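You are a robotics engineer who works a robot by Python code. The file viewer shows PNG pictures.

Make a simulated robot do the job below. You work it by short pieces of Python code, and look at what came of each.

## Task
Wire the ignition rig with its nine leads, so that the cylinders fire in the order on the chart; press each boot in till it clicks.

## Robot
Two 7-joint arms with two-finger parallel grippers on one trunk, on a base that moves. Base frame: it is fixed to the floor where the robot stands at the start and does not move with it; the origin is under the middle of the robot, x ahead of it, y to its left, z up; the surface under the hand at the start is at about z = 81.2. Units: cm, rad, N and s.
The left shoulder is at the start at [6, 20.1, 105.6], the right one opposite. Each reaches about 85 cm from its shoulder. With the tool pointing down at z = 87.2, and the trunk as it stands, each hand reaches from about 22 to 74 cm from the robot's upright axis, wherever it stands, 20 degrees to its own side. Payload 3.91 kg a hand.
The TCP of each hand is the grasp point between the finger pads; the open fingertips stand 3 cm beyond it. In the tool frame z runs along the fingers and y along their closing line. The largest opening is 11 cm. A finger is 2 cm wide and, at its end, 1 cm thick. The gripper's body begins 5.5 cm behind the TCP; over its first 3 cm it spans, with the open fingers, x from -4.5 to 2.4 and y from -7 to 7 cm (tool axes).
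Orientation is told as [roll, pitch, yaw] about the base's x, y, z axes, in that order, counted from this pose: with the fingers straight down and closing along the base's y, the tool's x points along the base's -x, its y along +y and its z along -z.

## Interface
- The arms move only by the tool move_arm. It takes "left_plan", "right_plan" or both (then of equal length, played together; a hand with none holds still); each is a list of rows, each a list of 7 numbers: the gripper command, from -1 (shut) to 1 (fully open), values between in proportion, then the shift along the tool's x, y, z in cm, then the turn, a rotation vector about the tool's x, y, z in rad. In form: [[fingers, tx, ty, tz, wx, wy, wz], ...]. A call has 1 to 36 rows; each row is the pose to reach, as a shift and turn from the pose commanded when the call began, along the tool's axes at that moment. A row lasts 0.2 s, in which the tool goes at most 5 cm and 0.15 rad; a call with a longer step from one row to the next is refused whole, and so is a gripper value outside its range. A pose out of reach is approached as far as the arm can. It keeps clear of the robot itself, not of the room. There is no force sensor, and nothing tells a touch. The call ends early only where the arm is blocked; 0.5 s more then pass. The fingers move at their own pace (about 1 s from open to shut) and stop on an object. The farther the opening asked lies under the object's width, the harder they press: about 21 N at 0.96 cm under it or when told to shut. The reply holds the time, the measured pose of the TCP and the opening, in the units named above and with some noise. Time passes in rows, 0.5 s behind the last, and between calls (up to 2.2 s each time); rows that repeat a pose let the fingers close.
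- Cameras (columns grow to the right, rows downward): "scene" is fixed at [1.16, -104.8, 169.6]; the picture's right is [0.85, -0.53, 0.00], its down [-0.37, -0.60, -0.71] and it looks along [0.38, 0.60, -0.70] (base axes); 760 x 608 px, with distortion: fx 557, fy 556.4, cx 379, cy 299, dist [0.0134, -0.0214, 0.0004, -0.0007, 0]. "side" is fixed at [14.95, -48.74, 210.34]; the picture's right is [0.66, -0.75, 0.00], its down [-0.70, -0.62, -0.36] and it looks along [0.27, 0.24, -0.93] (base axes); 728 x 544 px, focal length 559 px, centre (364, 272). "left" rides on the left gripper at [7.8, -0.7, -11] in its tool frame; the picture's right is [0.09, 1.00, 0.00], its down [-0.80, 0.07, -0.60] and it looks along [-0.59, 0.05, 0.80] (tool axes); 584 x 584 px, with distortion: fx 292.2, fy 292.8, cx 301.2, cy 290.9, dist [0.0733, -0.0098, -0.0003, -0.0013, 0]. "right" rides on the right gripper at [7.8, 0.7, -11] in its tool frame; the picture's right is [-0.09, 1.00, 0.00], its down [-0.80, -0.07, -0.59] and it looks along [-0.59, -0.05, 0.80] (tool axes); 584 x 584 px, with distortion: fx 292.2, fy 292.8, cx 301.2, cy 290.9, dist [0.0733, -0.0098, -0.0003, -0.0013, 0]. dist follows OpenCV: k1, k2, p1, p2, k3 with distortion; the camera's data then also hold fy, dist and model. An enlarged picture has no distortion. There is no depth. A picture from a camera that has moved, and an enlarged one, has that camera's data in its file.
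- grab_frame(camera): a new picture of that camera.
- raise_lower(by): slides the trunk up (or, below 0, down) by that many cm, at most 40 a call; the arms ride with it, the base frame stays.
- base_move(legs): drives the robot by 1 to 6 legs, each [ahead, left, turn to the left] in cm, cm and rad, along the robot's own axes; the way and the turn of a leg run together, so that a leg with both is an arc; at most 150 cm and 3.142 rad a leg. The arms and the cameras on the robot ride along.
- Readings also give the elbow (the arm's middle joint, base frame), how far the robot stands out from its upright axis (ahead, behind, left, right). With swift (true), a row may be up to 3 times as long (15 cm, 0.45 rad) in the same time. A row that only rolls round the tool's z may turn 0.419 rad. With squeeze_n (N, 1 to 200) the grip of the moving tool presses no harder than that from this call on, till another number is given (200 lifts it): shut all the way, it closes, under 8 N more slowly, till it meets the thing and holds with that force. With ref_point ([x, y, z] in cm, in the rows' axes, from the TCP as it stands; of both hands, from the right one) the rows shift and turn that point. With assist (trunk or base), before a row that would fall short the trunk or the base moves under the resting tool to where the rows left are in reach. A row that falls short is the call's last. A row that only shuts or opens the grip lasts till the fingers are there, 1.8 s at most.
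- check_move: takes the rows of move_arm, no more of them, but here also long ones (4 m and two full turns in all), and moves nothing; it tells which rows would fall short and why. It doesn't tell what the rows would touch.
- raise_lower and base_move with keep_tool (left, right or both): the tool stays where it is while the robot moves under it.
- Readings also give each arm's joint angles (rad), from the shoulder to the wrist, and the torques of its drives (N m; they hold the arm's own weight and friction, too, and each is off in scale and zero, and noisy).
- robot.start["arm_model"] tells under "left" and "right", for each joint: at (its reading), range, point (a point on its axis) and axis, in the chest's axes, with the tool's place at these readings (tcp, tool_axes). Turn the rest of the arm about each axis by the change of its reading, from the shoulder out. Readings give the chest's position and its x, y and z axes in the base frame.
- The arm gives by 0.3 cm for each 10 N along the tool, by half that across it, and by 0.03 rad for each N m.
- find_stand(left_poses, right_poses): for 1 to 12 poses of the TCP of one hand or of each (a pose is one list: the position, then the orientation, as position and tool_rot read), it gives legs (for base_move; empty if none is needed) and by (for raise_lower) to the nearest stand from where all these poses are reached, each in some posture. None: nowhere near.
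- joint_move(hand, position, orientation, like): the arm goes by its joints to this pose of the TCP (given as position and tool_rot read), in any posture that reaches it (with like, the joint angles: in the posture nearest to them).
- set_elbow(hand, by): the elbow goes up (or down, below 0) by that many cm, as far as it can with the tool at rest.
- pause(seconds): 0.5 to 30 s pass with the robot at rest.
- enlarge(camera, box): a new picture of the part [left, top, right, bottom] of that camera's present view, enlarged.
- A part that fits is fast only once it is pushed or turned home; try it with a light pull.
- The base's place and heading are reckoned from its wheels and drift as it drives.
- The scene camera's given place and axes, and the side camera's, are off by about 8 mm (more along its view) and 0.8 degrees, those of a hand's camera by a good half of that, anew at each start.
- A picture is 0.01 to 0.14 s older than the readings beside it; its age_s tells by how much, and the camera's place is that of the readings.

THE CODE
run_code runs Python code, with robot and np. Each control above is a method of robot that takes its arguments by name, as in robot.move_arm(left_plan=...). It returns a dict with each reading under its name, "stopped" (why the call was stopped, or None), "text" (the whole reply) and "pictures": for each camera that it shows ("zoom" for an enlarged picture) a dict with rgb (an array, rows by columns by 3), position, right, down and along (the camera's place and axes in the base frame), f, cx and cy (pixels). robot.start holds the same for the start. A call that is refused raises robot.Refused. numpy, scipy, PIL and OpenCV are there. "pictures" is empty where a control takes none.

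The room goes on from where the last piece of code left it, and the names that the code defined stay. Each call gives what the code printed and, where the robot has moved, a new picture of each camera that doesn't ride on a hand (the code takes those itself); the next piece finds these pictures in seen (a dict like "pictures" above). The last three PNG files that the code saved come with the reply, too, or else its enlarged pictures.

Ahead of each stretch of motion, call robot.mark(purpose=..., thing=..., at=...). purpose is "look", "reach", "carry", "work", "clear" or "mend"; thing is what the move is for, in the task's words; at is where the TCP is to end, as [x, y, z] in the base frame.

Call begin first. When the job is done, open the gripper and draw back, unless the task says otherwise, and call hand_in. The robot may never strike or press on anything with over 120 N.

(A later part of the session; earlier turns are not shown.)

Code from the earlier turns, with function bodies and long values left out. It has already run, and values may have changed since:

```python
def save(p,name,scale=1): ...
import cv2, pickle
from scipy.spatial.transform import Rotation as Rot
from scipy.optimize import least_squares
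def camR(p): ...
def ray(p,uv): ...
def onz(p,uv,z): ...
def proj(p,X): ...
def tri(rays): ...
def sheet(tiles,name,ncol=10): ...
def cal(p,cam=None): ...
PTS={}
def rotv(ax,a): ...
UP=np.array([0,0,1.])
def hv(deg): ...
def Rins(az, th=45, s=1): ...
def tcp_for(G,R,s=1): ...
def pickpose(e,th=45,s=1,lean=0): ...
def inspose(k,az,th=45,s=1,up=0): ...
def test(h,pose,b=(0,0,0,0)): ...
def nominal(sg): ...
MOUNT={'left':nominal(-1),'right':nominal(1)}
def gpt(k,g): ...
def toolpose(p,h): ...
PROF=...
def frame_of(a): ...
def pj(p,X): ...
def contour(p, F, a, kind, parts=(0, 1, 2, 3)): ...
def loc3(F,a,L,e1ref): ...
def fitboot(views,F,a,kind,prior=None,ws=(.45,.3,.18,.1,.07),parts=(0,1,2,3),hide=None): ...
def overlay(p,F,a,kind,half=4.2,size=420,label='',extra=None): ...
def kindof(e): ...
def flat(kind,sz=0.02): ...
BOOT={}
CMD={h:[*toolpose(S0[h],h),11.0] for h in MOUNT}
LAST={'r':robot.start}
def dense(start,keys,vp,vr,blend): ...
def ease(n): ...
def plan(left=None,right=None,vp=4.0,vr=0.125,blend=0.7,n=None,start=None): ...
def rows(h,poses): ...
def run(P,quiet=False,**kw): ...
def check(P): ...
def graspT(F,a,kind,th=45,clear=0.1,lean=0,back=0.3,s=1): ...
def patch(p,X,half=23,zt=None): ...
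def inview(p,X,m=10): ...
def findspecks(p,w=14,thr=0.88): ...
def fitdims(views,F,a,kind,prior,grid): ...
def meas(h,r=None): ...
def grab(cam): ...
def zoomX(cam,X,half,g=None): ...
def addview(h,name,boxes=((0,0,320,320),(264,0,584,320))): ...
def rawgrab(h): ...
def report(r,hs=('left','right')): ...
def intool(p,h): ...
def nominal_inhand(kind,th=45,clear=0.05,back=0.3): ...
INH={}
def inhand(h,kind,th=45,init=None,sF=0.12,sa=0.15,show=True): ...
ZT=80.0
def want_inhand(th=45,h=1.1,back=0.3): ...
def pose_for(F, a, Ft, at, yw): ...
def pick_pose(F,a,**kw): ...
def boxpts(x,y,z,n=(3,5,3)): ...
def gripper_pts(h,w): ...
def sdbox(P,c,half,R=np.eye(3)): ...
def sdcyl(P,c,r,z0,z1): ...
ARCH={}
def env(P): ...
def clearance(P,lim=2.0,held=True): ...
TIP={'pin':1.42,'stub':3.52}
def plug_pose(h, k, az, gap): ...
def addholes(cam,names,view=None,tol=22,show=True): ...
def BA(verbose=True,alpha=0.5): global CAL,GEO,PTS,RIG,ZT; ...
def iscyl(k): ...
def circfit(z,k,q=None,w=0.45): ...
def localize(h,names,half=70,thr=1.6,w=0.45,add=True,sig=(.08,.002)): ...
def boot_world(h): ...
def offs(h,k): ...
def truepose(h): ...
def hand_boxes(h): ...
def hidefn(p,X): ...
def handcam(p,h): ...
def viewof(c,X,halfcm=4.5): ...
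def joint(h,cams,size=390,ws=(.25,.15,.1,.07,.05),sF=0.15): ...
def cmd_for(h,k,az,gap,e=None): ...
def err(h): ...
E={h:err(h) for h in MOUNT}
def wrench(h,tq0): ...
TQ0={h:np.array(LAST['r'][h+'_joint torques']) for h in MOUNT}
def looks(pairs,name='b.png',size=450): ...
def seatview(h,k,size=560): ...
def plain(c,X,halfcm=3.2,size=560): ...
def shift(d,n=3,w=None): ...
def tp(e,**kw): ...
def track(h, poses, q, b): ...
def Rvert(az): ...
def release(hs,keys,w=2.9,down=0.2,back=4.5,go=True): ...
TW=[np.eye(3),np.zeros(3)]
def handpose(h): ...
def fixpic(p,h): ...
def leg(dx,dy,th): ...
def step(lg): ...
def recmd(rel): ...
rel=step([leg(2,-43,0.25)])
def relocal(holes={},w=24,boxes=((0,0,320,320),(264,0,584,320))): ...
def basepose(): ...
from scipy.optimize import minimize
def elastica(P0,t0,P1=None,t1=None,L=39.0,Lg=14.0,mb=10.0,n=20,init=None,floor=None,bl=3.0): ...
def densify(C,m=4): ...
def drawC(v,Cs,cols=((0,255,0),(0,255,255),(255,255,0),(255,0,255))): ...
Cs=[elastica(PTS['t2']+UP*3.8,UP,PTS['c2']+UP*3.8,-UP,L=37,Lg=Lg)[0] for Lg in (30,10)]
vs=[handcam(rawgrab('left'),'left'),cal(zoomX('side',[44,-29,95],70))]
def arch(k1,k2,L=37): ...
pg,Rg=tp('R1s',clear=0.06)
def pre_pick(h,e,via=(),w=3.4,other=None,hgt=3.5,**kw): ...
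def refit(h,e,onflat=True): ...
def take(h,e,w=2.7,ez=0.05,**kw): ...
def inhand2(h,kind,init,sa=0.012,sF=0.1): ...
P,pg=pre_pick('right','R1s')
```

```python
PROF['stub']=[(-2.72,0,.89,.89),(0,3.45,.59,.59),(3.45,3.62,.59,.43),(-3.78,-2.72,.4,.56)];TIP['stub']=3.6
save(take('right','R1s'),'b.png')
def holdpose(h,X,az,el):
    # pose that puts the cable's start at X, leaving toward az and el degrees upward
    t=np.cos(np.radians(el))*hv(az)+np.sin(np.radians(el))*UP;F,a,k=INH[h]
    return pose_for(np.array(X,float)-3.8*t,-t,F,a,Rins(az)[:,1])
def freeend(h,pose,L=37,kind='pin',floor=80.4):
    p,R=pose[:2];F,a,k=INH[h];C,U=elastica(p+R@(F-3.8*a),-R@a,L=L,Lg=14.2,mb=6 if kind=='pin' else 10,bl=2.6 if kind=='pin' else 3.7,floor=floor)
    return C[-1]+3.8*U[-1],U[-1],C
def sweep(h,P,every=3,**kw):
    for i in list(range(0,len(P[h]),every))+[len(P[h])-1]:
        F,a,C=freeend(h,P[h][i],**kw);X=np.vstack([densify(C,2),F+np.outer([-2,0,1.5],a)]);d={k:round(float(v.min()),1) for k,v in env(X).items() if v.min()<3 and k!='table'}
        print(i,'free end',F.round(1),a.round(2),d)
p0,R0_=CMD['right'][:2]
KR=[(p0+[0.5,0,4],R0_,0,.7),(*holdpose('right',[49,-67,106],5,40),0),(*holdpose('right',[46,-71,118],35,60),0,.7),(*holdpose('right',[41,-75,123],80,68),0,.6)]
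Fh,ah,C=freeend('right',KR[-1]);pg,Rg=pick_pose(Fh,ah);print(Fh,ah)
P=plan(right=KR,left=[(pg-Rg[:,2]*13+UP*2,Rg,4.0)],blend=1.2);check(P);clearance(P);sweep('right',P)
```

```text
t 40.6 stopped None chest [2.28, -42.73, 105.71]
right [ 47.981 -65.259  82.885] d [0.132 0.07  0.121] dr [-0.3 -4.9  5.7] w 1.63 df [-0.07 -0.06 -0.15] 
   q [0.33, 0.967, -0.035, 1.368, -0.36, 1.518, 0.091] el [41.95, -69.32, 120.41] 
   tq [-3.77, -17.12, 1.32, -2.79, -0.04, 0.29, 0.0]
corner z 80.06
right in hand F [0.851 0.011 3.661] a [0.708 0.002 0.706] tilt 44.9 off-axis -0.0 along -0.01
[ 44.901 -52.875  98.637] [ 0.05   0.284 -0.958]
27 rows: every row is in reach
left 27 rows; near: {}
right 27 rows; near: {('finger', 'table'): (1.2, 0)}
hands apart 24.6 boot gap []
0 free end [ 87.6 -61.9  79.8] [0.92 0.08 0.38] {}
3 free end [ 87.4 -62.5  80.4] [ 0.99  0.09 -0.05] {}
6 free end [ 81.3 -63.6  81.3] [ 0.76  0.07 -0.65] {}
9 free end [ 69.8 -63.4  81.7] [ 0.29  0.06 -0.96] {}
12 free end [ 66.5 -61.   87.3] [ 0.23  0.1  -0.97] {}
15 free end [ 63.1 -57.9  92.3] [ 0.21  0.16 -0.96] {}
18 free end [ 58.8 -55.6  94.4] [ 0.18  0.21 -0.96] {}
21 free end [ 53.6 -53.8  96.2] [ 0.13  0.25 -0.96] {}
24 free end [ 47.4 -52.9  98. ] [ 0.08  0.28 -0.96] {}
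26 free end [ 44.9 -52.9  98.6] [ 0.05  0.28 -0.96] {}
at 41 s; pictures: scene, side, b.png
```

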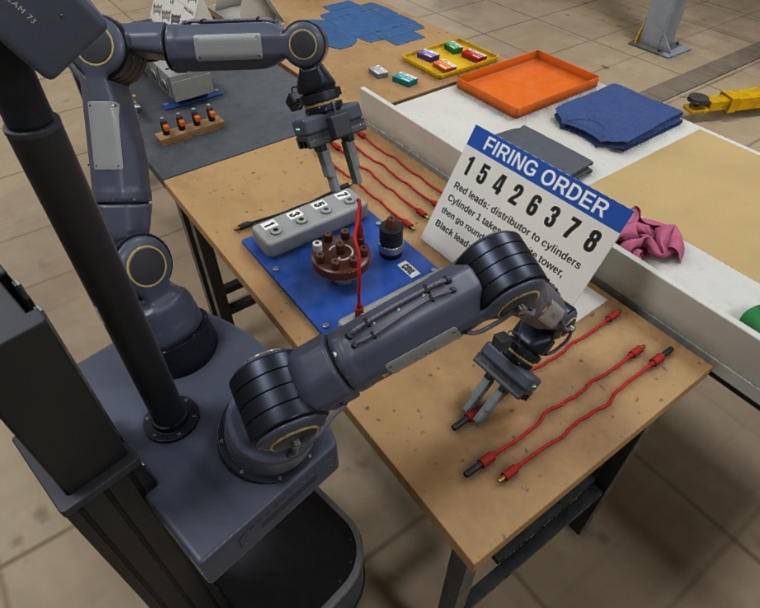

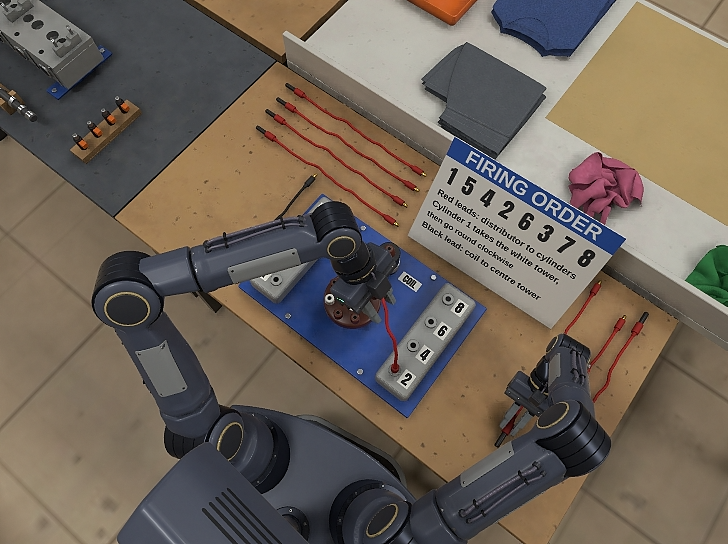

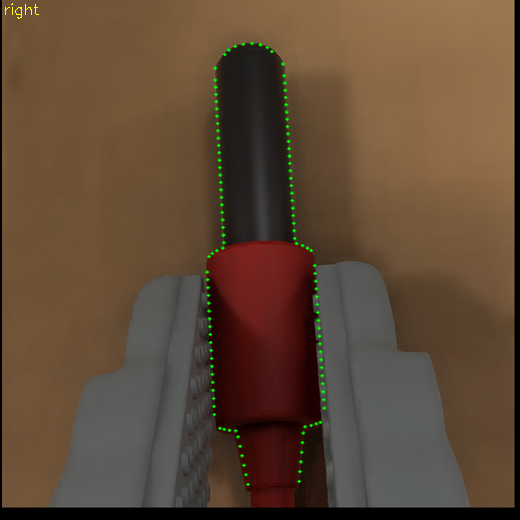

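```python
KR[1]=(*KR[1][:3],0.65)
P=plan(right=KR,left=[(pg-Rg[:,2]*13+UP*2,Rg,4.0)],blend=1.2);print(len(P['right']))
robot.mark(purpose='carry',thing='red lead for cylinder 6',at=list(map(float,KR[-1][0])))
r=run(P)
gl=rawgrab('left');save(gl,'l.png',1.3)
zs=zoomX('scene',Fh,110);zd=zoomX('side',Fh,110);save(np.hstack([zs['rgb'][:544],zd['rgb']]),'b.png')
```

```text
30
t 47.3 stopped None chest [2.13, -42.95, 105.4]
left [ 46.019 -46.093 115.836] d [-0.082 -0.022  0.255] dr [-3.1 -6.6  3.2] w 3.94 df [ 0.01  0.19 -0.07] 
   q [-0.291, 0.829, 0.836, 1.122, -0.368, 1.424, -0.956] el [26.0, -14.75, 129.21] 
   tq [-4.29, -13.0, 4.41, -5.22, 0.36, -0.39, -0.01]
right [ 40.376 -76.913 123.196] d [-0.267  0.132  0.018] dr [-3.7 -5.  -1. ] w 1.65 df [-0.   -0.09 -0.07] 
   q [0.225, -0.143, -0.361, 1.34, 0.056, 1.801, -1.749] el [10.66, -72.17, 137.2] 
   tq [-0.9, -5.37, 1.93, -5.62, 0.71, -0.02, 0.02]
at 49 s; pictures: scene, side, l.png, b.png
```

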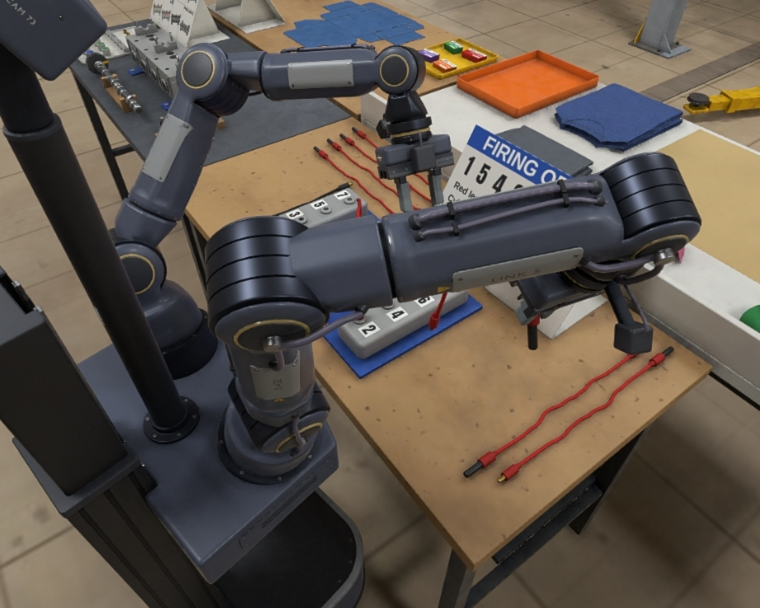

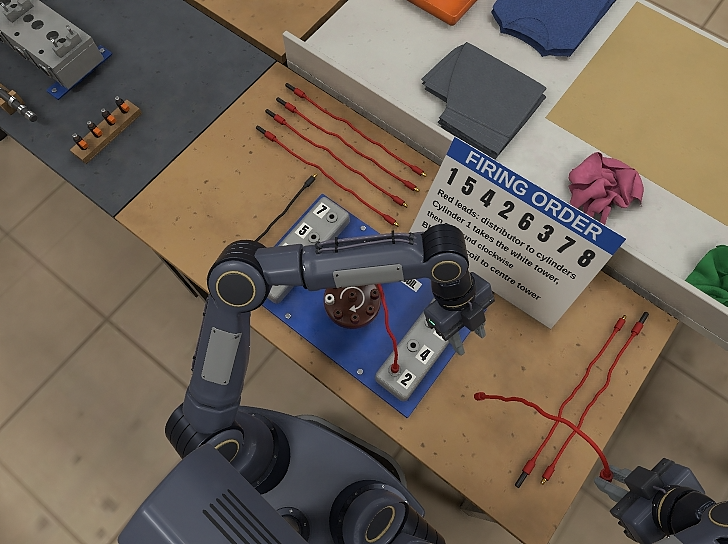

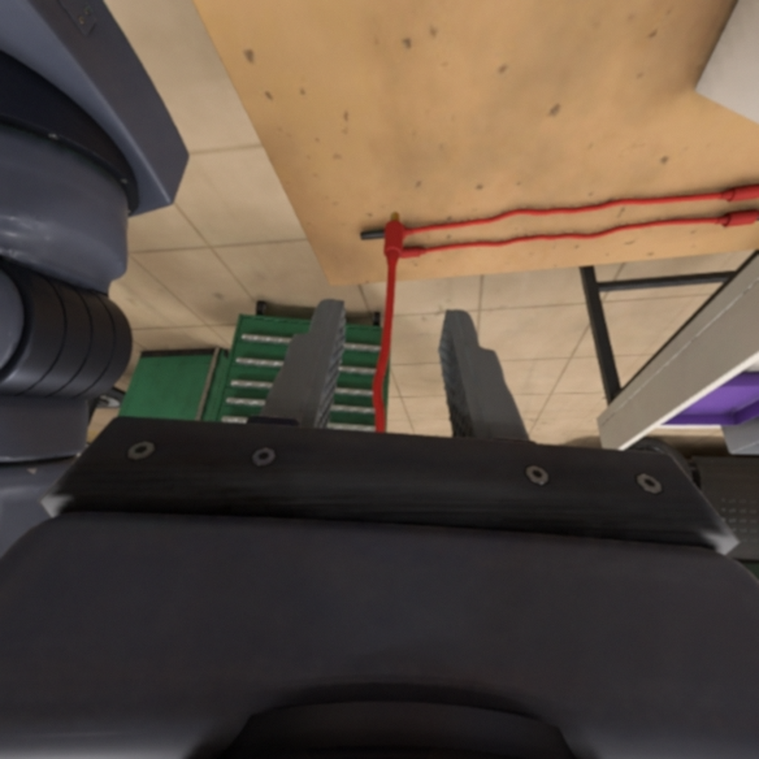

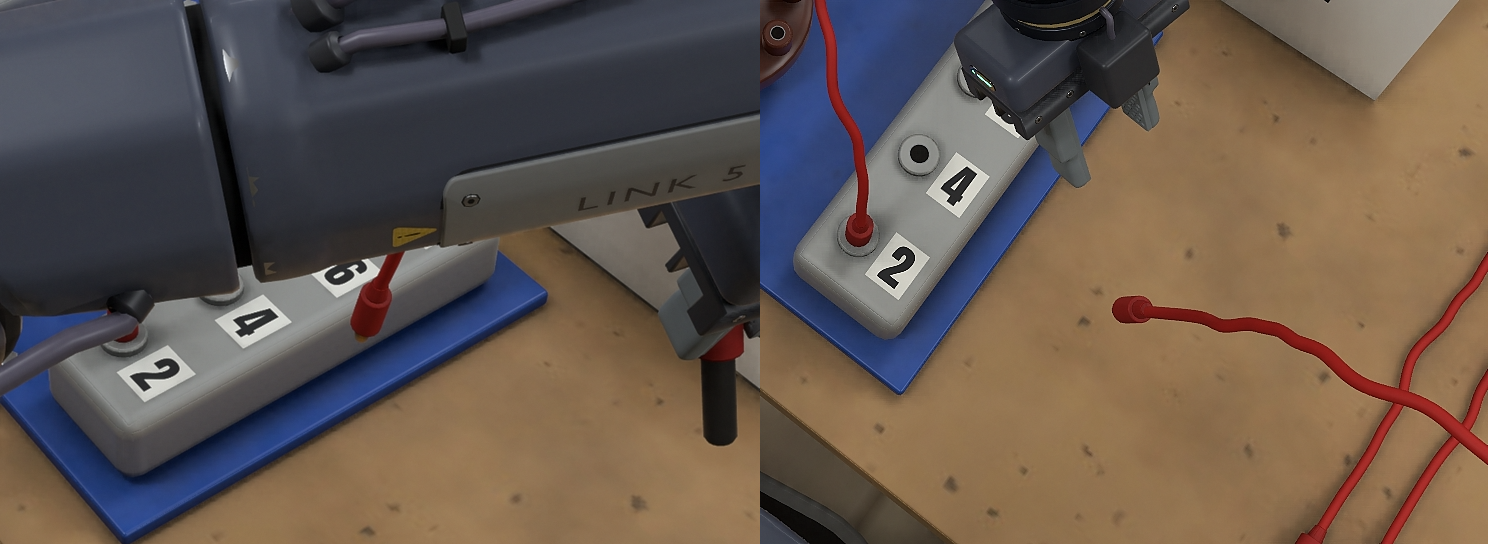

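```python
def fitfree(F,a,kind,cams,ws=(1.0,.7,.45,.3,.18,.1,.07),half=5):
    vs=[v for v in (viewof(c,F,half) for c in cams) if v is not None]
    F,a=fitboot(vs,F,a,kind,None,ws=ws,hide=hidefn);print('free boot',F,a)
    return F,a,[overlay(v,F,a,kind,size=440,half=4 if kind=='pin' else 5,label=v['cam']) for v in vs]
X0,res=tri([ray(cal(zs),(366,331)),ray(cal(zd),(1124-760,311))]);print(X0,res)
F,a,tl=fitfree(X0,ah,'pin',['left','scene','side'])
r=robot.pause(seconds=0.5);LAST['r']=r
F2,a2,tl2=fitfree(F,a,'pin',['left','scene','side']);sheet(tl+tl2,'b.png',3)
```

```text
[ 43.005 -54.29   98.863] [0.027603823662646212, 0.02760382366264507]
free boot [ 42.704 -54.83   99.6  ] [-0.048  0.346 -0.937]
free boot [ 42.663 -55.251 100.47 ] [-0.067  0.268 -0.961]
at 51 s; pictures: scene, side, b.png
```

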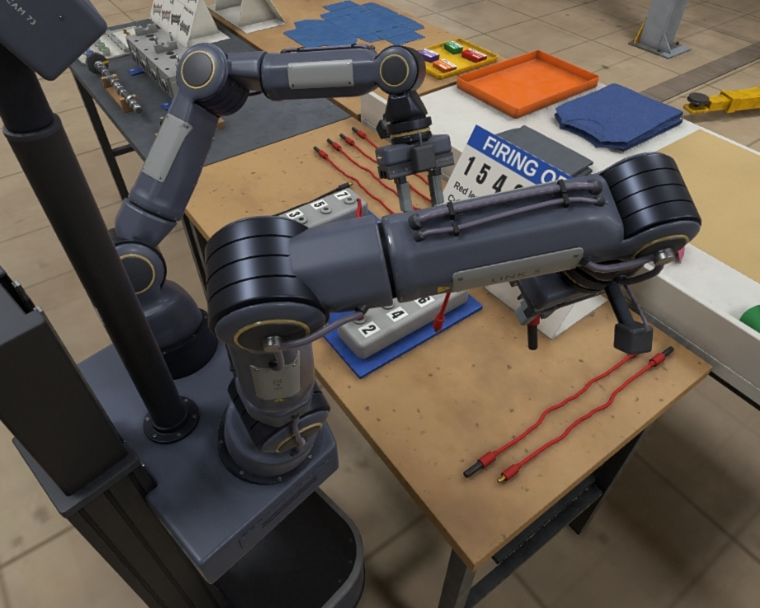

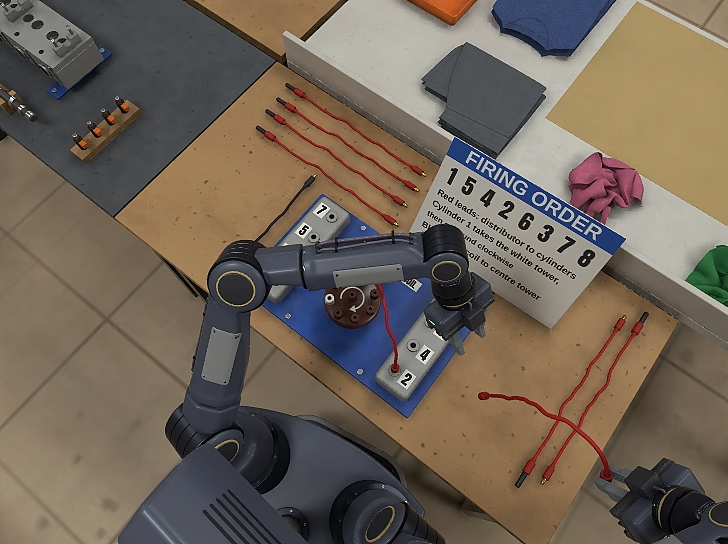

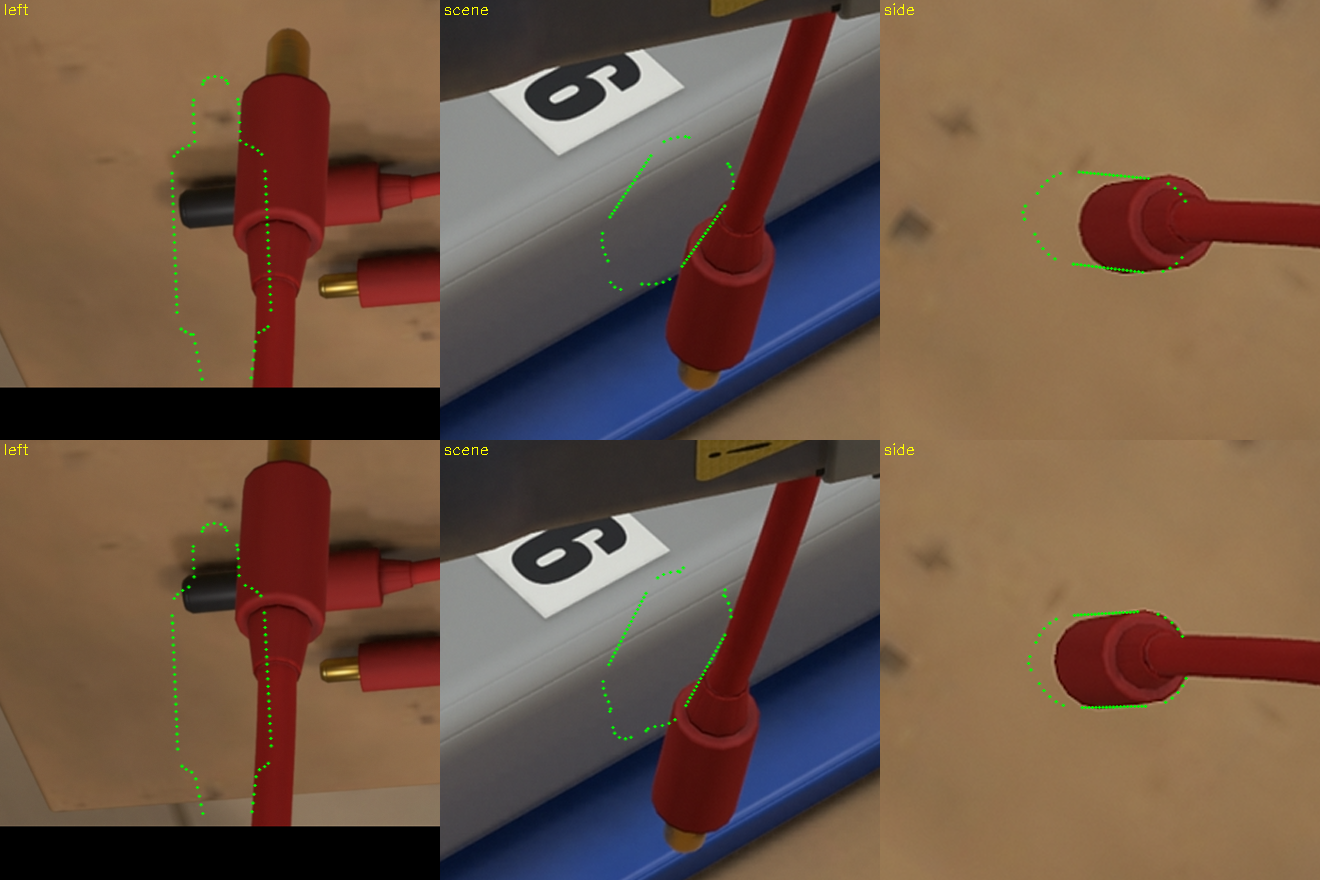

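```python
def colmask(im,col):
    im=im.astype(np.float32);r,g,b=im[...,0],im[...,1],im[...,2]
    if col=='red': return ((r>2.2*g+2)&(r>2.0*b+2)&(r>35)).astype(np.float32)
    return ((im.max(2)<80)&(im.max(2)-im.min(2)<22)).astype(np.float32)
def silh(p,F,a,kind,shape,off=(0,0),parts=(0,3)):
    e1,e2=frame_of(a);ph=np.linspace(0,2*np.pi,24);m=np.zeros(shape,np.uint8);ring=np.outer(np.cos(ph),e1)+np.outer(np.sin(ph),e2)
    for i in parts:
        u0,u1,r0,r1=PROF[kind][i];q=pj(p,np.vstack([F+u0*a+r0*ring,F+u1*a+r1*ring]))+off
        cv2.fillConvexPoly(m,np.round(cv2.convexHull(q.astype(np.float32))*8).astype(np.int32),255,cv2.LINE_AA,3)
    return m.astype(np.float32)/255
def coarse(vs,F,a,kind,col='red',rad=4.0):
    rays=[];Ms=[]
    for v in vs:
        sc=v['f']/np.linalg.norm(F-v['position']);k=min(1,14/sc);v2=dict(v,f=v['f']*k,cx=(v['cx']+.5)*k-.5,cy=(v['cy']+.5)*k-.5);M=cv2.resize(colmask(v['rgb'],col),None,fx=k,fy=k,interpolation=cv2.INTER_AREA);Ms.append((v2,M));sc*=k
        c=pj(v2,F-1.4*a);R_=int(3.2*sc);T=silh(v2,F,a,kind,(2*R_+1,2*R_+1),R_-c);B=cv2.dilate(T,cv2.getStructuringElement(cv2.MORPH_ELLIPSE,(int(sc)|1,int(sc)|1)))-T
        S=cv2.filter2D(M,-1,T/T.sum()-B/B.sum(),borderType=cv2.BORDER_CONSTANT);yy,xx=np.mgrid[:S.shape[0],:S.shape[1]];S-=0.15*(np.hypot(xx-c[0],yy-c[1])/sc/rad)**2
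        _,mx,_,u=cv2.minMaxLoc(S);rays.append(ray(v2,u))
    X,res=tri(rays) if len(rays)>1 else (rays[0][0]+rays[0][1]*np.linalg.norm(F-1.4*a-rays[0][0]),[0]);e1,e2=frame_of(a)
    def cost(x):
        aa=a+x[3]*e1/3+x[4]*e2/3;aa/=np.linalg.norm(aa);FF=X+x[:3]+1.4*aa;s_=0.03*(x[3]**2+x[4]**2)
        for v2,M in Ms:
            T=silh(v2,FF,aa,kind,M.shape);sc=v2['f']/np.linalg.norm(F-v2['position']);s_+=(T*(1-2*M)).sum()/sc**2
        return s_
    x=minimize(cost,np.zeros(5),method='Nelder-Mead',options=dict(initial_simplex=np.vstack([np.zeros(5),np.eye(5)*0.4]),xatol=0.01,fatol=0.002)).x
    aa=a+x[3]*e1/3+x[4]*e2/3;aa/=np.linalg.norm(aa);print('coarse res',np.round(res,2));return X+x[:3]+1.4*aa,aa
def findfree(F,a,kind,cams,col='red',half=7,rough=True):
    vs=[v for v in (viewof(c,F-1.0*a,half) for c in cams) if v is not None]
    if rough: F,a=coarse(vs,F,a,kind,col)
    F,a=fitboot(vs,F,a,kind,None,ws=(.3,.2,.12,.08,.06),hide=hidefn);print('free boot',F,a)
    return F,a,[overlay(v,F,a,kind,size=440,half=4 if kind=='pin' else 5,label=v['cam']) for v in vs]
F,a,tl=findfree(Fh,ah,'pin',['left','scene','side']);sheet(tl,'b.png',3)
```

```text
coarse res [0.06 0.05 0.04]
free boot [ 43.653 -55.723  97.332] [ 0.013  0.154 -0.988]
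at 51 s; pictures: b.png
```

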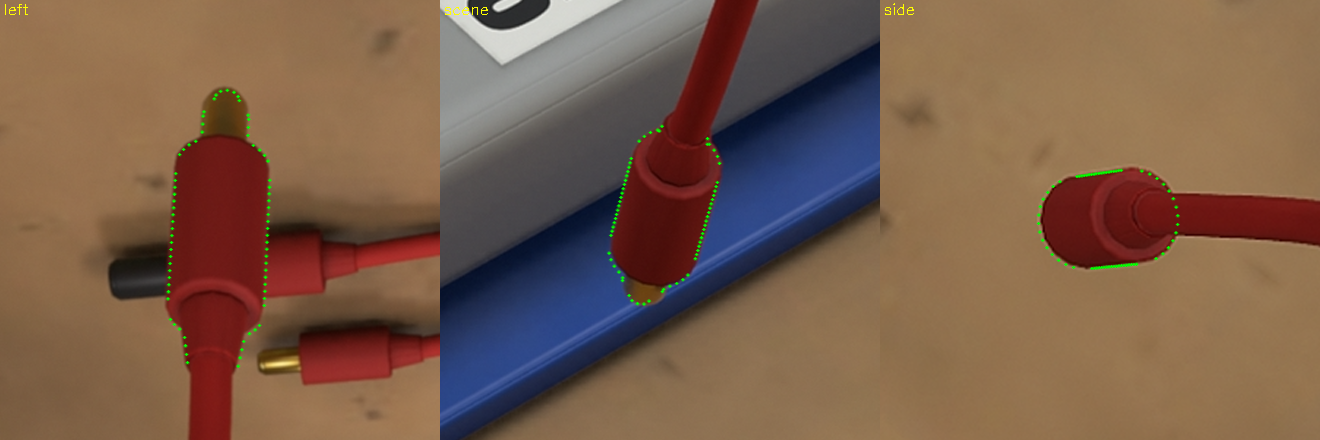

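```python
def air_take(h,F,a,kind,az,go=True,th=45,hh=1.1,w=3.6):
    pg,Rg=pose_for(F,a,*want_inhand(th=th,h=hh),Rins(az)[:,1]);ep,eR=err(h);pc,Rc=pg-ep,eR.T@Rg
    P=plan(**{h:[(pc-Rc[:,2]*5,Rc,w),(pc,Rc,2.8,0.5)]},vp=3.2);P[h]+=[[pc,Rc,2.8],[pc,Rc,0.0]]
    check(P);clearance(P,held=False)
    return P,pg
def after_take(h,F,a,kind,cams=('scene','side')):
    p,R=handpose(h);t=inhand2(h,kind,(R.T@(F-p),R.T@a),sa=0.02,sF=0.15);return joint(h,cams)
P,pg=air_take('left',F,a,'pin',-92)
robot.mark(purpose='reach',thing='pin boot of the lead for cylinder 6',at=list(map(float,pg)))
r=run(P)
sheet(after_take('left',F,a,'pin'),'b.png',3)
```

```text
11 rows: every row is in reach
left 11 rows; near: {}
t 53.5 stopped None chest [2.14, -42.97, 105.43]
left [ 43.645 -54.518 100.742] d [-0.093 -0.038  0.309] dr [-1.3 -3.3  2.6] w 1.48 df [0.04 0.04 0.2 ] 
   q [-0.297, 0.99, 0.745, 1.492, -0.433, 0.794, -0.777] el [29.54, -16.56, 125.8] 
   tq [-4.26, -13.68, 5.18, -4.16, 0.32, -0.47, -0.01]
left in hand F [ 1.16  -0.009  3.335] a [0.718 0.003 0.696] tilt 44.1 off-axis -0.16 along -0.0
left joint: dF [-0.002 -0.013 -0.009] in hand [ 1.155 -0.01   3.35 ] [0.736 0.001 0.677] tilt 42.6
at 54 s; pictures: scene, side, b.png
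```

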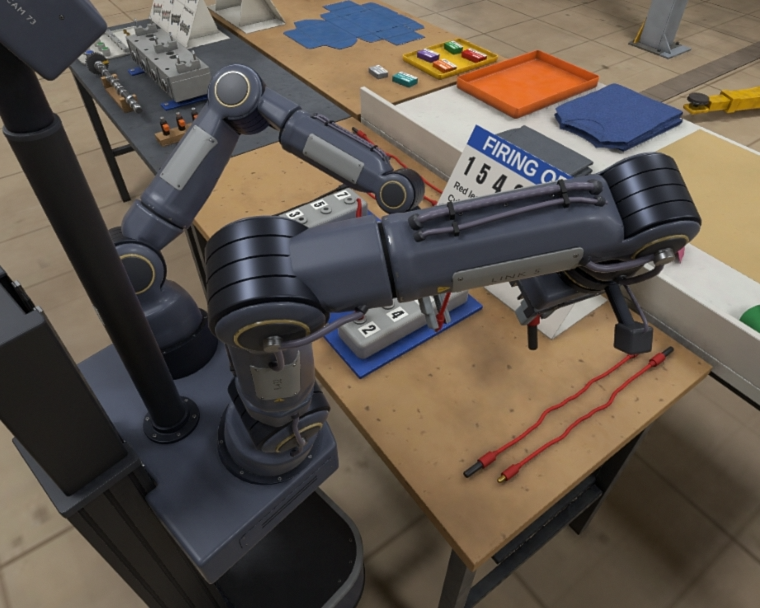

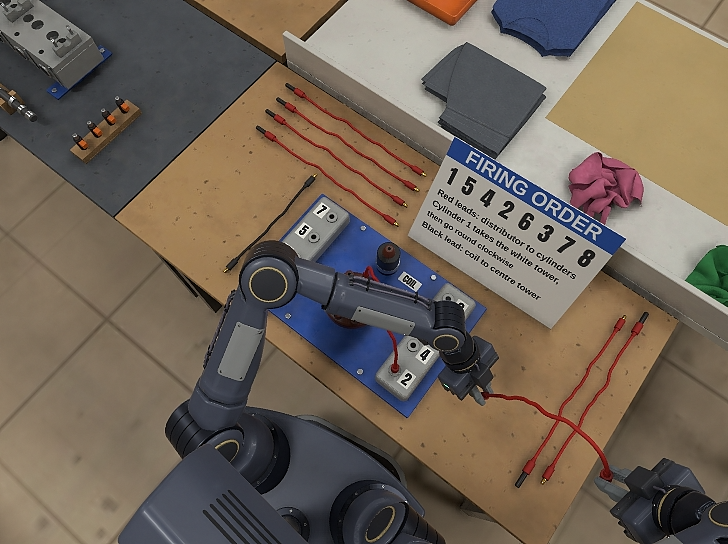

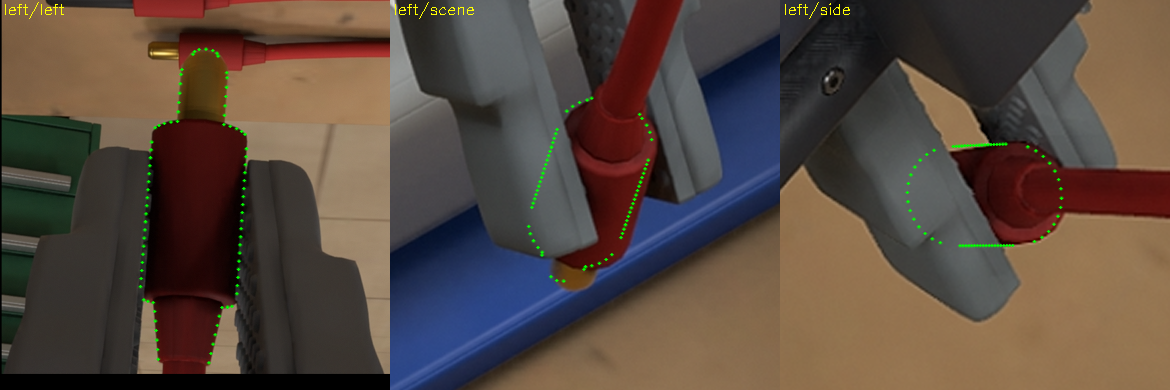

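```python
F_,a_,k_=INH['left'];G=F_-1.6*a_;a_=np.array([np.cos(np.radians(44.5)),0,np.sin(np.radians(44.5))]);INH['left']=(G+1.6*a_,a_,k_)
def bestaz(h,k,azs,gaps=(1.0,-1.42)):
    for az in azs:
        out={}
        for g in gaps:
            p,R=plug_pose(h,k,az,g if INH[h][2]=='pin' or g>0 else -3.6)
            for part,X in gripper_pts(h,2.6).items():
                for ob,d in env(p+X@R.T).items():
                    if d.min()<min(2.5,out.get(part+'/'+ob,9)) and not(part=='finger' and ob in('towers','bank','cap','coil')): out[part+'/'+ob]=round(float(d.min()),1)
        print(az,out)
bestaz('left','t6',[-15,-25,-35,-45,-55])
def tippose(h,T,az):
    F,a,kind=INH[h];return pose_for(np.array(T,float)+UP*TIP[kind],-UP,F,a,Rins(az)[:,1])
AZ={'left':-35,'right':85}
KL=[(*tippose('left',[43,-46,109],-80),0),(*tippose('left',[42,-24,109],-45),0),(*tippose('left',[43.5,-21,102],-35),0,.8),(*tippose('left',[44.8,-21.8,93.5],-35),0,.7),(*plug_pose('left','t6',-35,1.0),0,.4)]
KR=[(*tippose('right',[45,-66,114],82),0),(*tippose('right',[50,-45,108],85),0),(*tippose('right',[52,-39,101],85),0,.8),(*tippose('right',[52.2,-37.5,92],85),0,.7),(*plug_pose('right','c6',85,1.0),0,.4)]
def sync(KL,KR,vp=4.0,vr=0.125):
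    # give both hands the same time for each stretch
    out=[[],[]];prev=[CMD['left'],CMD['right']]
    for kl,kr in zip(KL,KR):
        T=[max(np.linalg.norm(k[0]-p[0])/vp,Rot.from_matrix(p[1].T@k[1]).magnitude()/vr,0.02) for k,p in zip((kl,kr),prev)]
        D_=max(t/(k[3] if len(k)>3 else 1) for t,k in zip(T,(kl,kr)))
        for i,k in enumerate((kl,kr)): out[i].append((k[0],k[1],k[2],T[i]/D_))
        prev=[kl,kr]
    return dict(left=out[0],right=out[1])
P=plan(**sync(KL,KR),blend=0.8);check(P);clearance(P)
def heldarch(P,every=2,L=37):
    U=None;out=[]
    for i in list(range(0,len(P['left']),every))+[len(P['left'])-1]:
        E_=[(P[h][i][0]+P[h][i][1]@(INH[h][0]-3.8*INH[h][1]),P[h][i][1]@INH[h][1]) for h in('left','right')]
        C,U=elastica(E_[0][0],-E_[0][1],E_[1][0],E_[1][1],L=L,Lg=14.2,init=U);D_=env(densify(C,2))
        out.append((i,round(float(C[:,2].max())),{k:round(float(v.min()),1) for k,v in D_.items() if v.min()<1.5}))
    print(out)
heldarch(P)
```

```text
-15 {'finger/boot t2': 0.3, 'finger/cable 2': 0.7, 'body/cable 2': 1.1}
-25 {'finger/boot t2': 0.3, 'finger/cable 2': 0.6, 'body/cable 2': 1.2}
-35 {'finger/boot t2': 0.2, 'finger/cable 2': 0.3, 'body/cable 2': 1.1}
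-45 {'finger/boot t2': -0.1, 'finger/cable 2': 0.1, 'body/cable 2': 0.8}
-55 {'finger/boot t2': -0.5, 'finger/cable 2': -0.2, 'body/cable 2': 0.6}
21 rows: every row is in reach
left 21 rows; near: {('finger', 'cable 2'): (0.8, 20), ('finger', 'boot t2'): (0.7, 20), ('held', 'towers'): (1.0, 20), ('body', 'cable 2'): (1.3, 20)}
right 21 rows; near: {('held', 'bank'): (1.5, 20)}
hands apart 12.5 boot gap [28. 26. 24. 23. 22. 21. 21. 21. 22. 22. 22. 22. 21. 20. 19. 18. 18. 17. 15. 15. 14.]
[(0, 126, {}), (2, 128, {}), (4, 130, {}), (6, 130, {}), (8, 128, {}), (10, 126, {}), (12, 123, {}), (14, 119, {}), (16, 114, {}), (18, 112, {'cable 2': 0.2}), (20, 111, {'cable 2': 0.6}), (20, 111, {'cable 2': 0.6})]
at 54 s; pictures: scene, side
```

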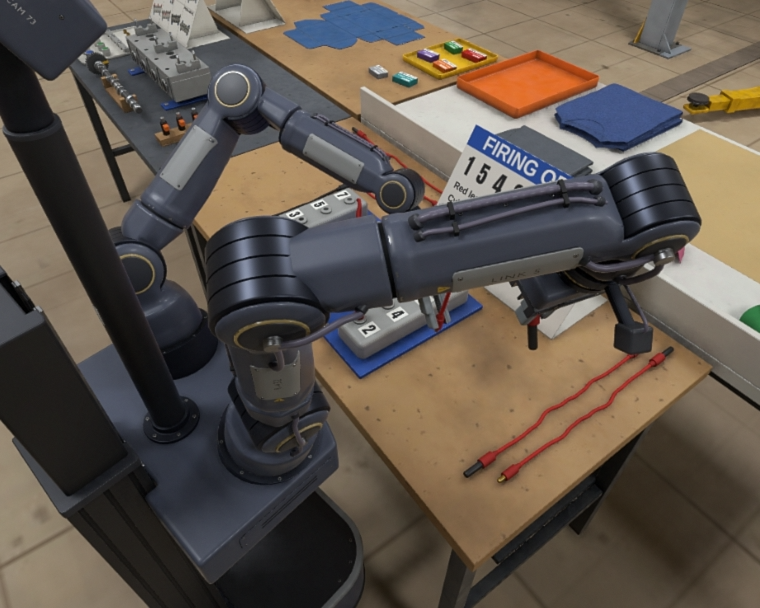

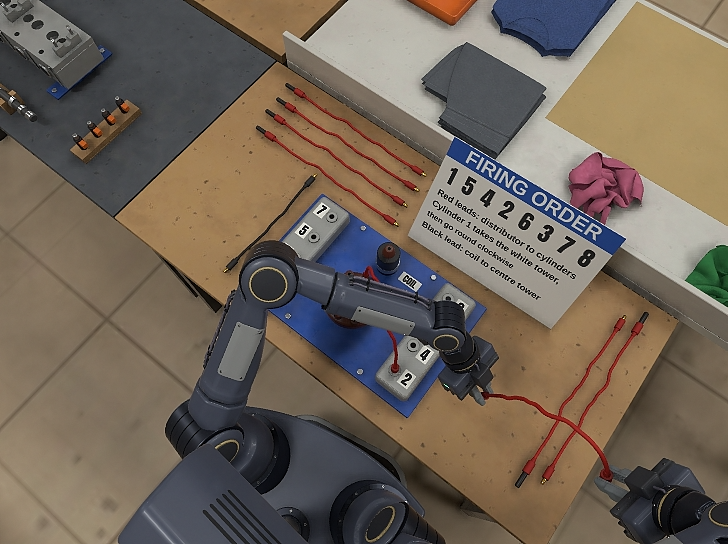

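```python
AZ={'left':-28,'right':85}
KL=[(*tippose('left',[43,-46,109],-80),0),(*tippose('left',[42,-24,109],-42),0),(*tippose('left',[43.3,-21.6,102],-28),0,.8),(*tippose('left',[44.6,-22.4,93.5],-28),0,.7),(*plug_pose('left','t6',-28,0.9),0,.4)]
P=plan(**sync(KL,KR),blend=0.8);check(P);clearance(P)
robot.mark(purpose='carry',thing='red lead for cylinder 6',at=list(map(float,KL[-1][0])))
r=run(P)
def hands(name='hands.png'): save(np.hstack([rawgrab('left')['rgb'][::-1,::-1],rawgrab('right')['rgb'][::-1,::-1]])[200:],name,1.25)
hands()
tl=localize('left',['t6','tc','t3','t4','t7','t5'],add=False)+localize('right',['c6','c4','c8'],add=False)
b=joint('left',['scene','side','right'])+joint('right',['left','scene','side'])
offs('left','t6');offs('right','c6');sheet(tl,'h.png',9);sheet(b,'b.png',4)
```

```text
21 rows: every row is in reach
left 21 rows; near: {('finger', 'cable 2'): (1.1, 20), ('finger', 'boot t2'): (1.0, 20), ('held', 'towers'): (0.9, 20), ('body', 'cable 2'): (1.2, 20)}
right 21 rows; near: {('held', 'bank'): (1.5, 20)}
hands apart 12.4 boot gap [28. 26. 24. 23. 22. 21. 21. 21. 22. 22. 22. 21. 20. 20. 19. 18. 17. 16. 15. 15. 14.]
t 58.8 stopped None chest [2.26, -42.68, 105.66]
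left [ 46.335 -23.195  96.499] d [-0.134 -0.183  0.374] dr [-3.5 -2.9 -0.2] w 1.48 df [ 0.05 -0.16 -0.1 ] 
   q [0.155, 0.469, 0.339, 2.133, -0.279, -0.026, -0.456] el [14.16, -5.97, 133.16] 
   tq [-3.81, -10.2, 3.1, -3.69, 0.09, -0.9, 0.07]
right [ 51.934 -39.329  94.905] d [-0.014  0.019  0.089] dr [ 1.9 -3.9 -3.6] w 1.67 df [ 0.05 -0.01  0.03] 
   q [0.087, 0.572, 0.068, 1.876, 0.73, 0.569, -1.916] el [33.24, -67.21, 131.85] 
   tq [-3.54, -13.74, 2.68, -4.0, 0.65, 0.21, 0.01]
left localized: shift [ 0.141  0.011 -0.101] rot [-0.2  0.5  0.5] res {'t6': 0.004, 'tc': 0.045, 't3': 0.008, 't4': 0.011, 't7': 0.019, 't5': 0.005}
right localized: shift [-0.031 -0.027 -0.119] rot [-1.1 -0.2  0.1] res {'c6': 0.005, 'c4': 0.002, 'c8': 0.002}
left joint: dF [-0.042  0.024  0.007] in hand [ 1.147 -0.01   3.349] [0.706 0.002 0.709] tilt 45.1
right joint: dF [ 0.002 -0.061  0.038] in hand [0.867 0.003 3.591] [0.711 0.012 0.703] tilt 44.6
left t6 tip-hole [-0.008 -0.172  1.187] axis [ 0.013 -0.008 -1.   ]
right c6 tip-hole [-0.047 -0.078  1.011] axis [-0.006 -0.003 -1.   ]
at 59 s; pictures: scene, side, hands.png, h.png, b.png
```

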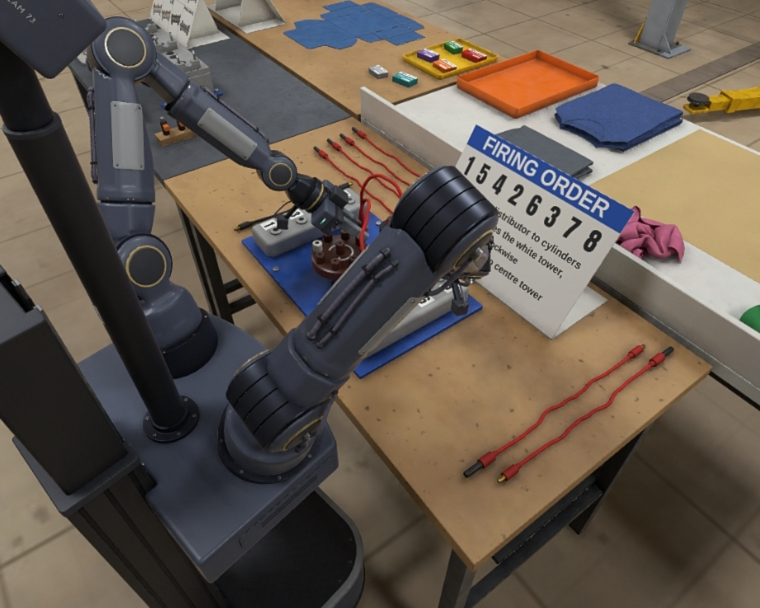

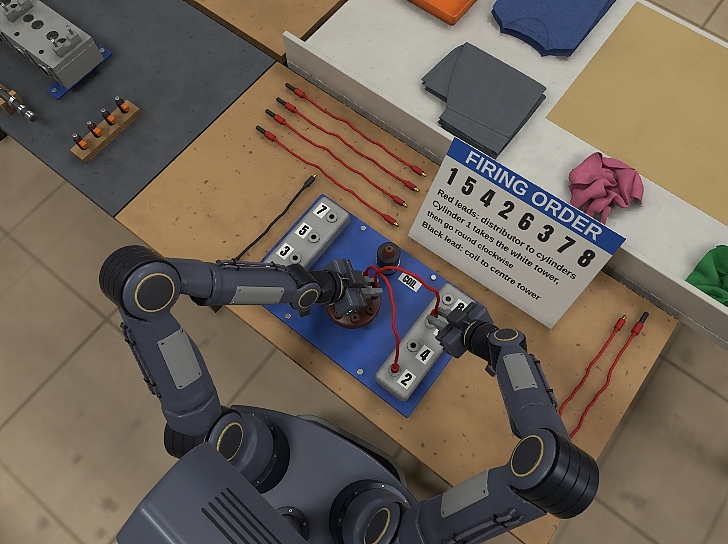

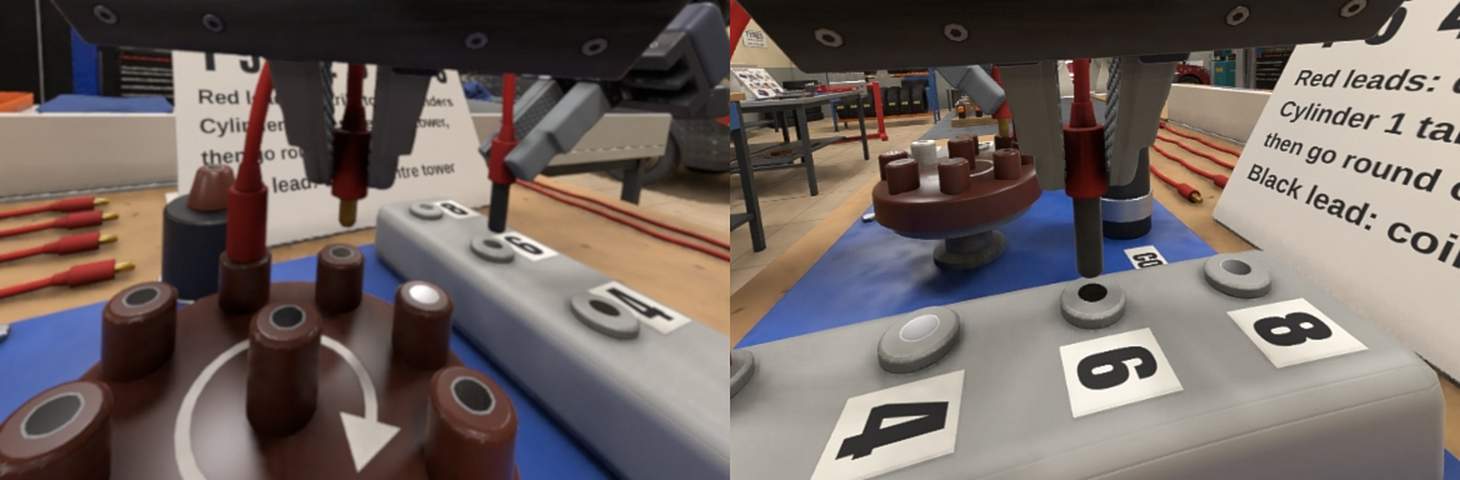

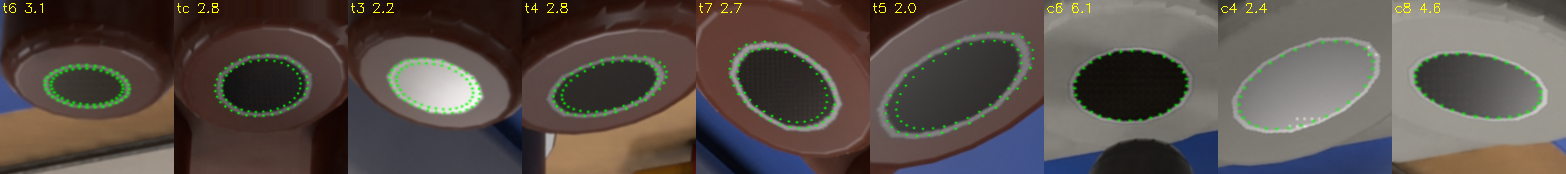

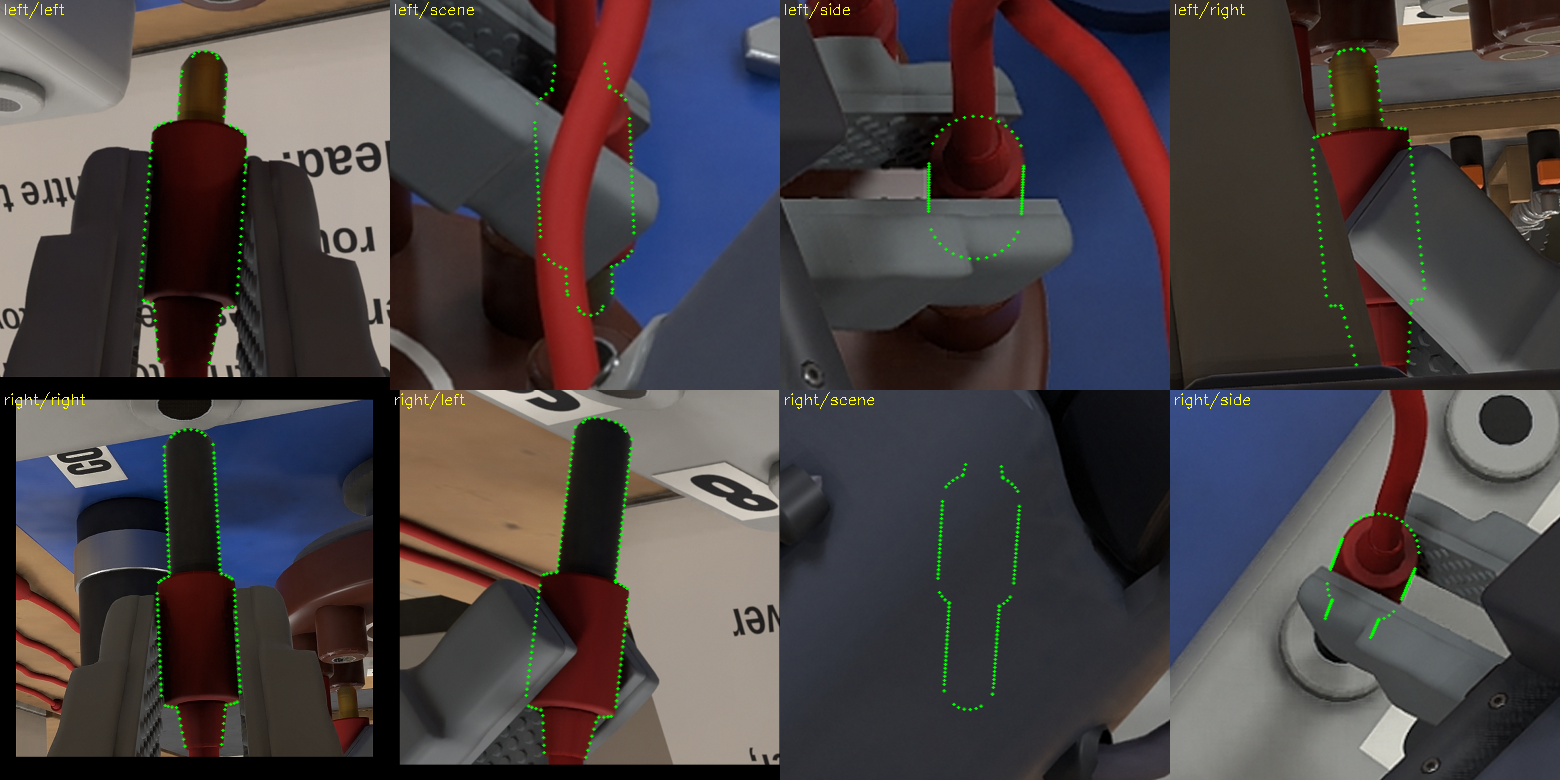

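```python
def insert(T,over={'pin':0.8,'stub':0.7},pull=0.3,thing=''):
    # T: hand -> hole
    global E,TQ0
    E={h:err(h) for h in T};TQ0={h:np.array(LAST['r'][h+'_joint torques']) for h in T};K=lambda h:INH[h][2]
    h0=list(T)[0];robot.mark(purpose='work',thing=thing,at=list(map(float,plug_pose(h0,T[h0],AZ[h0],-TIP[K(h0)])[0])))
    P=plan(**{h:[(*cmd_for(h,k,AZ[h],0.45,E[h]),0),(*cmd_for(h,k,AZ[h],-0.75 if K(h)=='pin' else -1.4,E[h]),0)] for h,k in T.items()},vp=0.6,blend=0.3,n=5)
    run(P,quiet=True);f={h:wrench(h,TQ0[h]) for h in T};d={h:offs(h,k) for h,k in T.items()};print('entered',f)
    if any(f[h][2]>7 or d[h][2]>-0.35 for h in T): print('NOT ENTERED');sheet([plain(h,PTS[k]+UP) for h,k in T.items()],'b.png',len(T));return False
    return press(T,over,pull)
def press(T,over={'pin':0.8,'stub':0.7},pull=0.3):
    K=lambda h:INH[h][2]
    run(plan(**{h:[(*cmd_for(h,k,AZ[h],-TIP[K(h)]-over[K(h)],E[h]),0)] for h,k in T.items()},n=6),quiet=True)
    f={h:wrench(h,TQ0[h]) for h in T};d={h:offs(h,k) for h,k in T.items()};print('pressed',f)
    tl=[plain(h,PTS[k]+UP,size=460) for h,k in T.items()]
    if any(d[h][2]>-TIP[K(h)]+0.2 for h in T): print('NOT HOME');sheet(tl,'b.png',len(T));return False
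    run(shift({h:UP*(over[K(h)]+pull) for h in T}),quiet=True)
    f={h:wrench(h,TQ0[h]) for h in T};d={h:offs(h,k) for h,k in T.items()};print('pulled',f)
    tl+=[plain(h,PTS[k]+UP,size=460) for h,k in T.items()];sheet(tl,'b.png',len(T));return True
insert({'left':'t6','right':'c6'},thing='boots of the lead for cylinder 6')
```

```text
left t6 tip-hole [-0.108  0.07  -0.654] axis [ 0.006 -0.005 -1.   ]
right c6 tip-hole [ 0.054  0.141 -1.274] axis [ 0.004 -0.002 -1.   ]
entered {'left': array([-1.375,  1.072,  4.044]), 'right': array([2.894, 2.471, 1.256])}
left t6 tip-hole [-0.102 -0.033 -1.438] axis [ 0.012 -0.002 -1.   ]
right c6 tip-hole [ 0.082  0.014 -3.667] axis [ 0.006  0.011 -1.   ]
pressed {'left': array([-3.085,  0.408, 17.661]), 'right': array([ 3.406,  0.415, 17.039])}
left t6 tip-hole [-0.087  0.052 -1.491] axis [-0.006  0.    -1.   ]
right c6 tip-hole [ 0.058  0.003 -3.617] axis [-0.001 -0.001 -1.   ]
pulled {'left': array([ 0.69 , -3.546, -7.9  ]), 'right': array([ 1.72 ,  5.322, -9.233])}
at 63 s; pictures: scene, side, b.png
```

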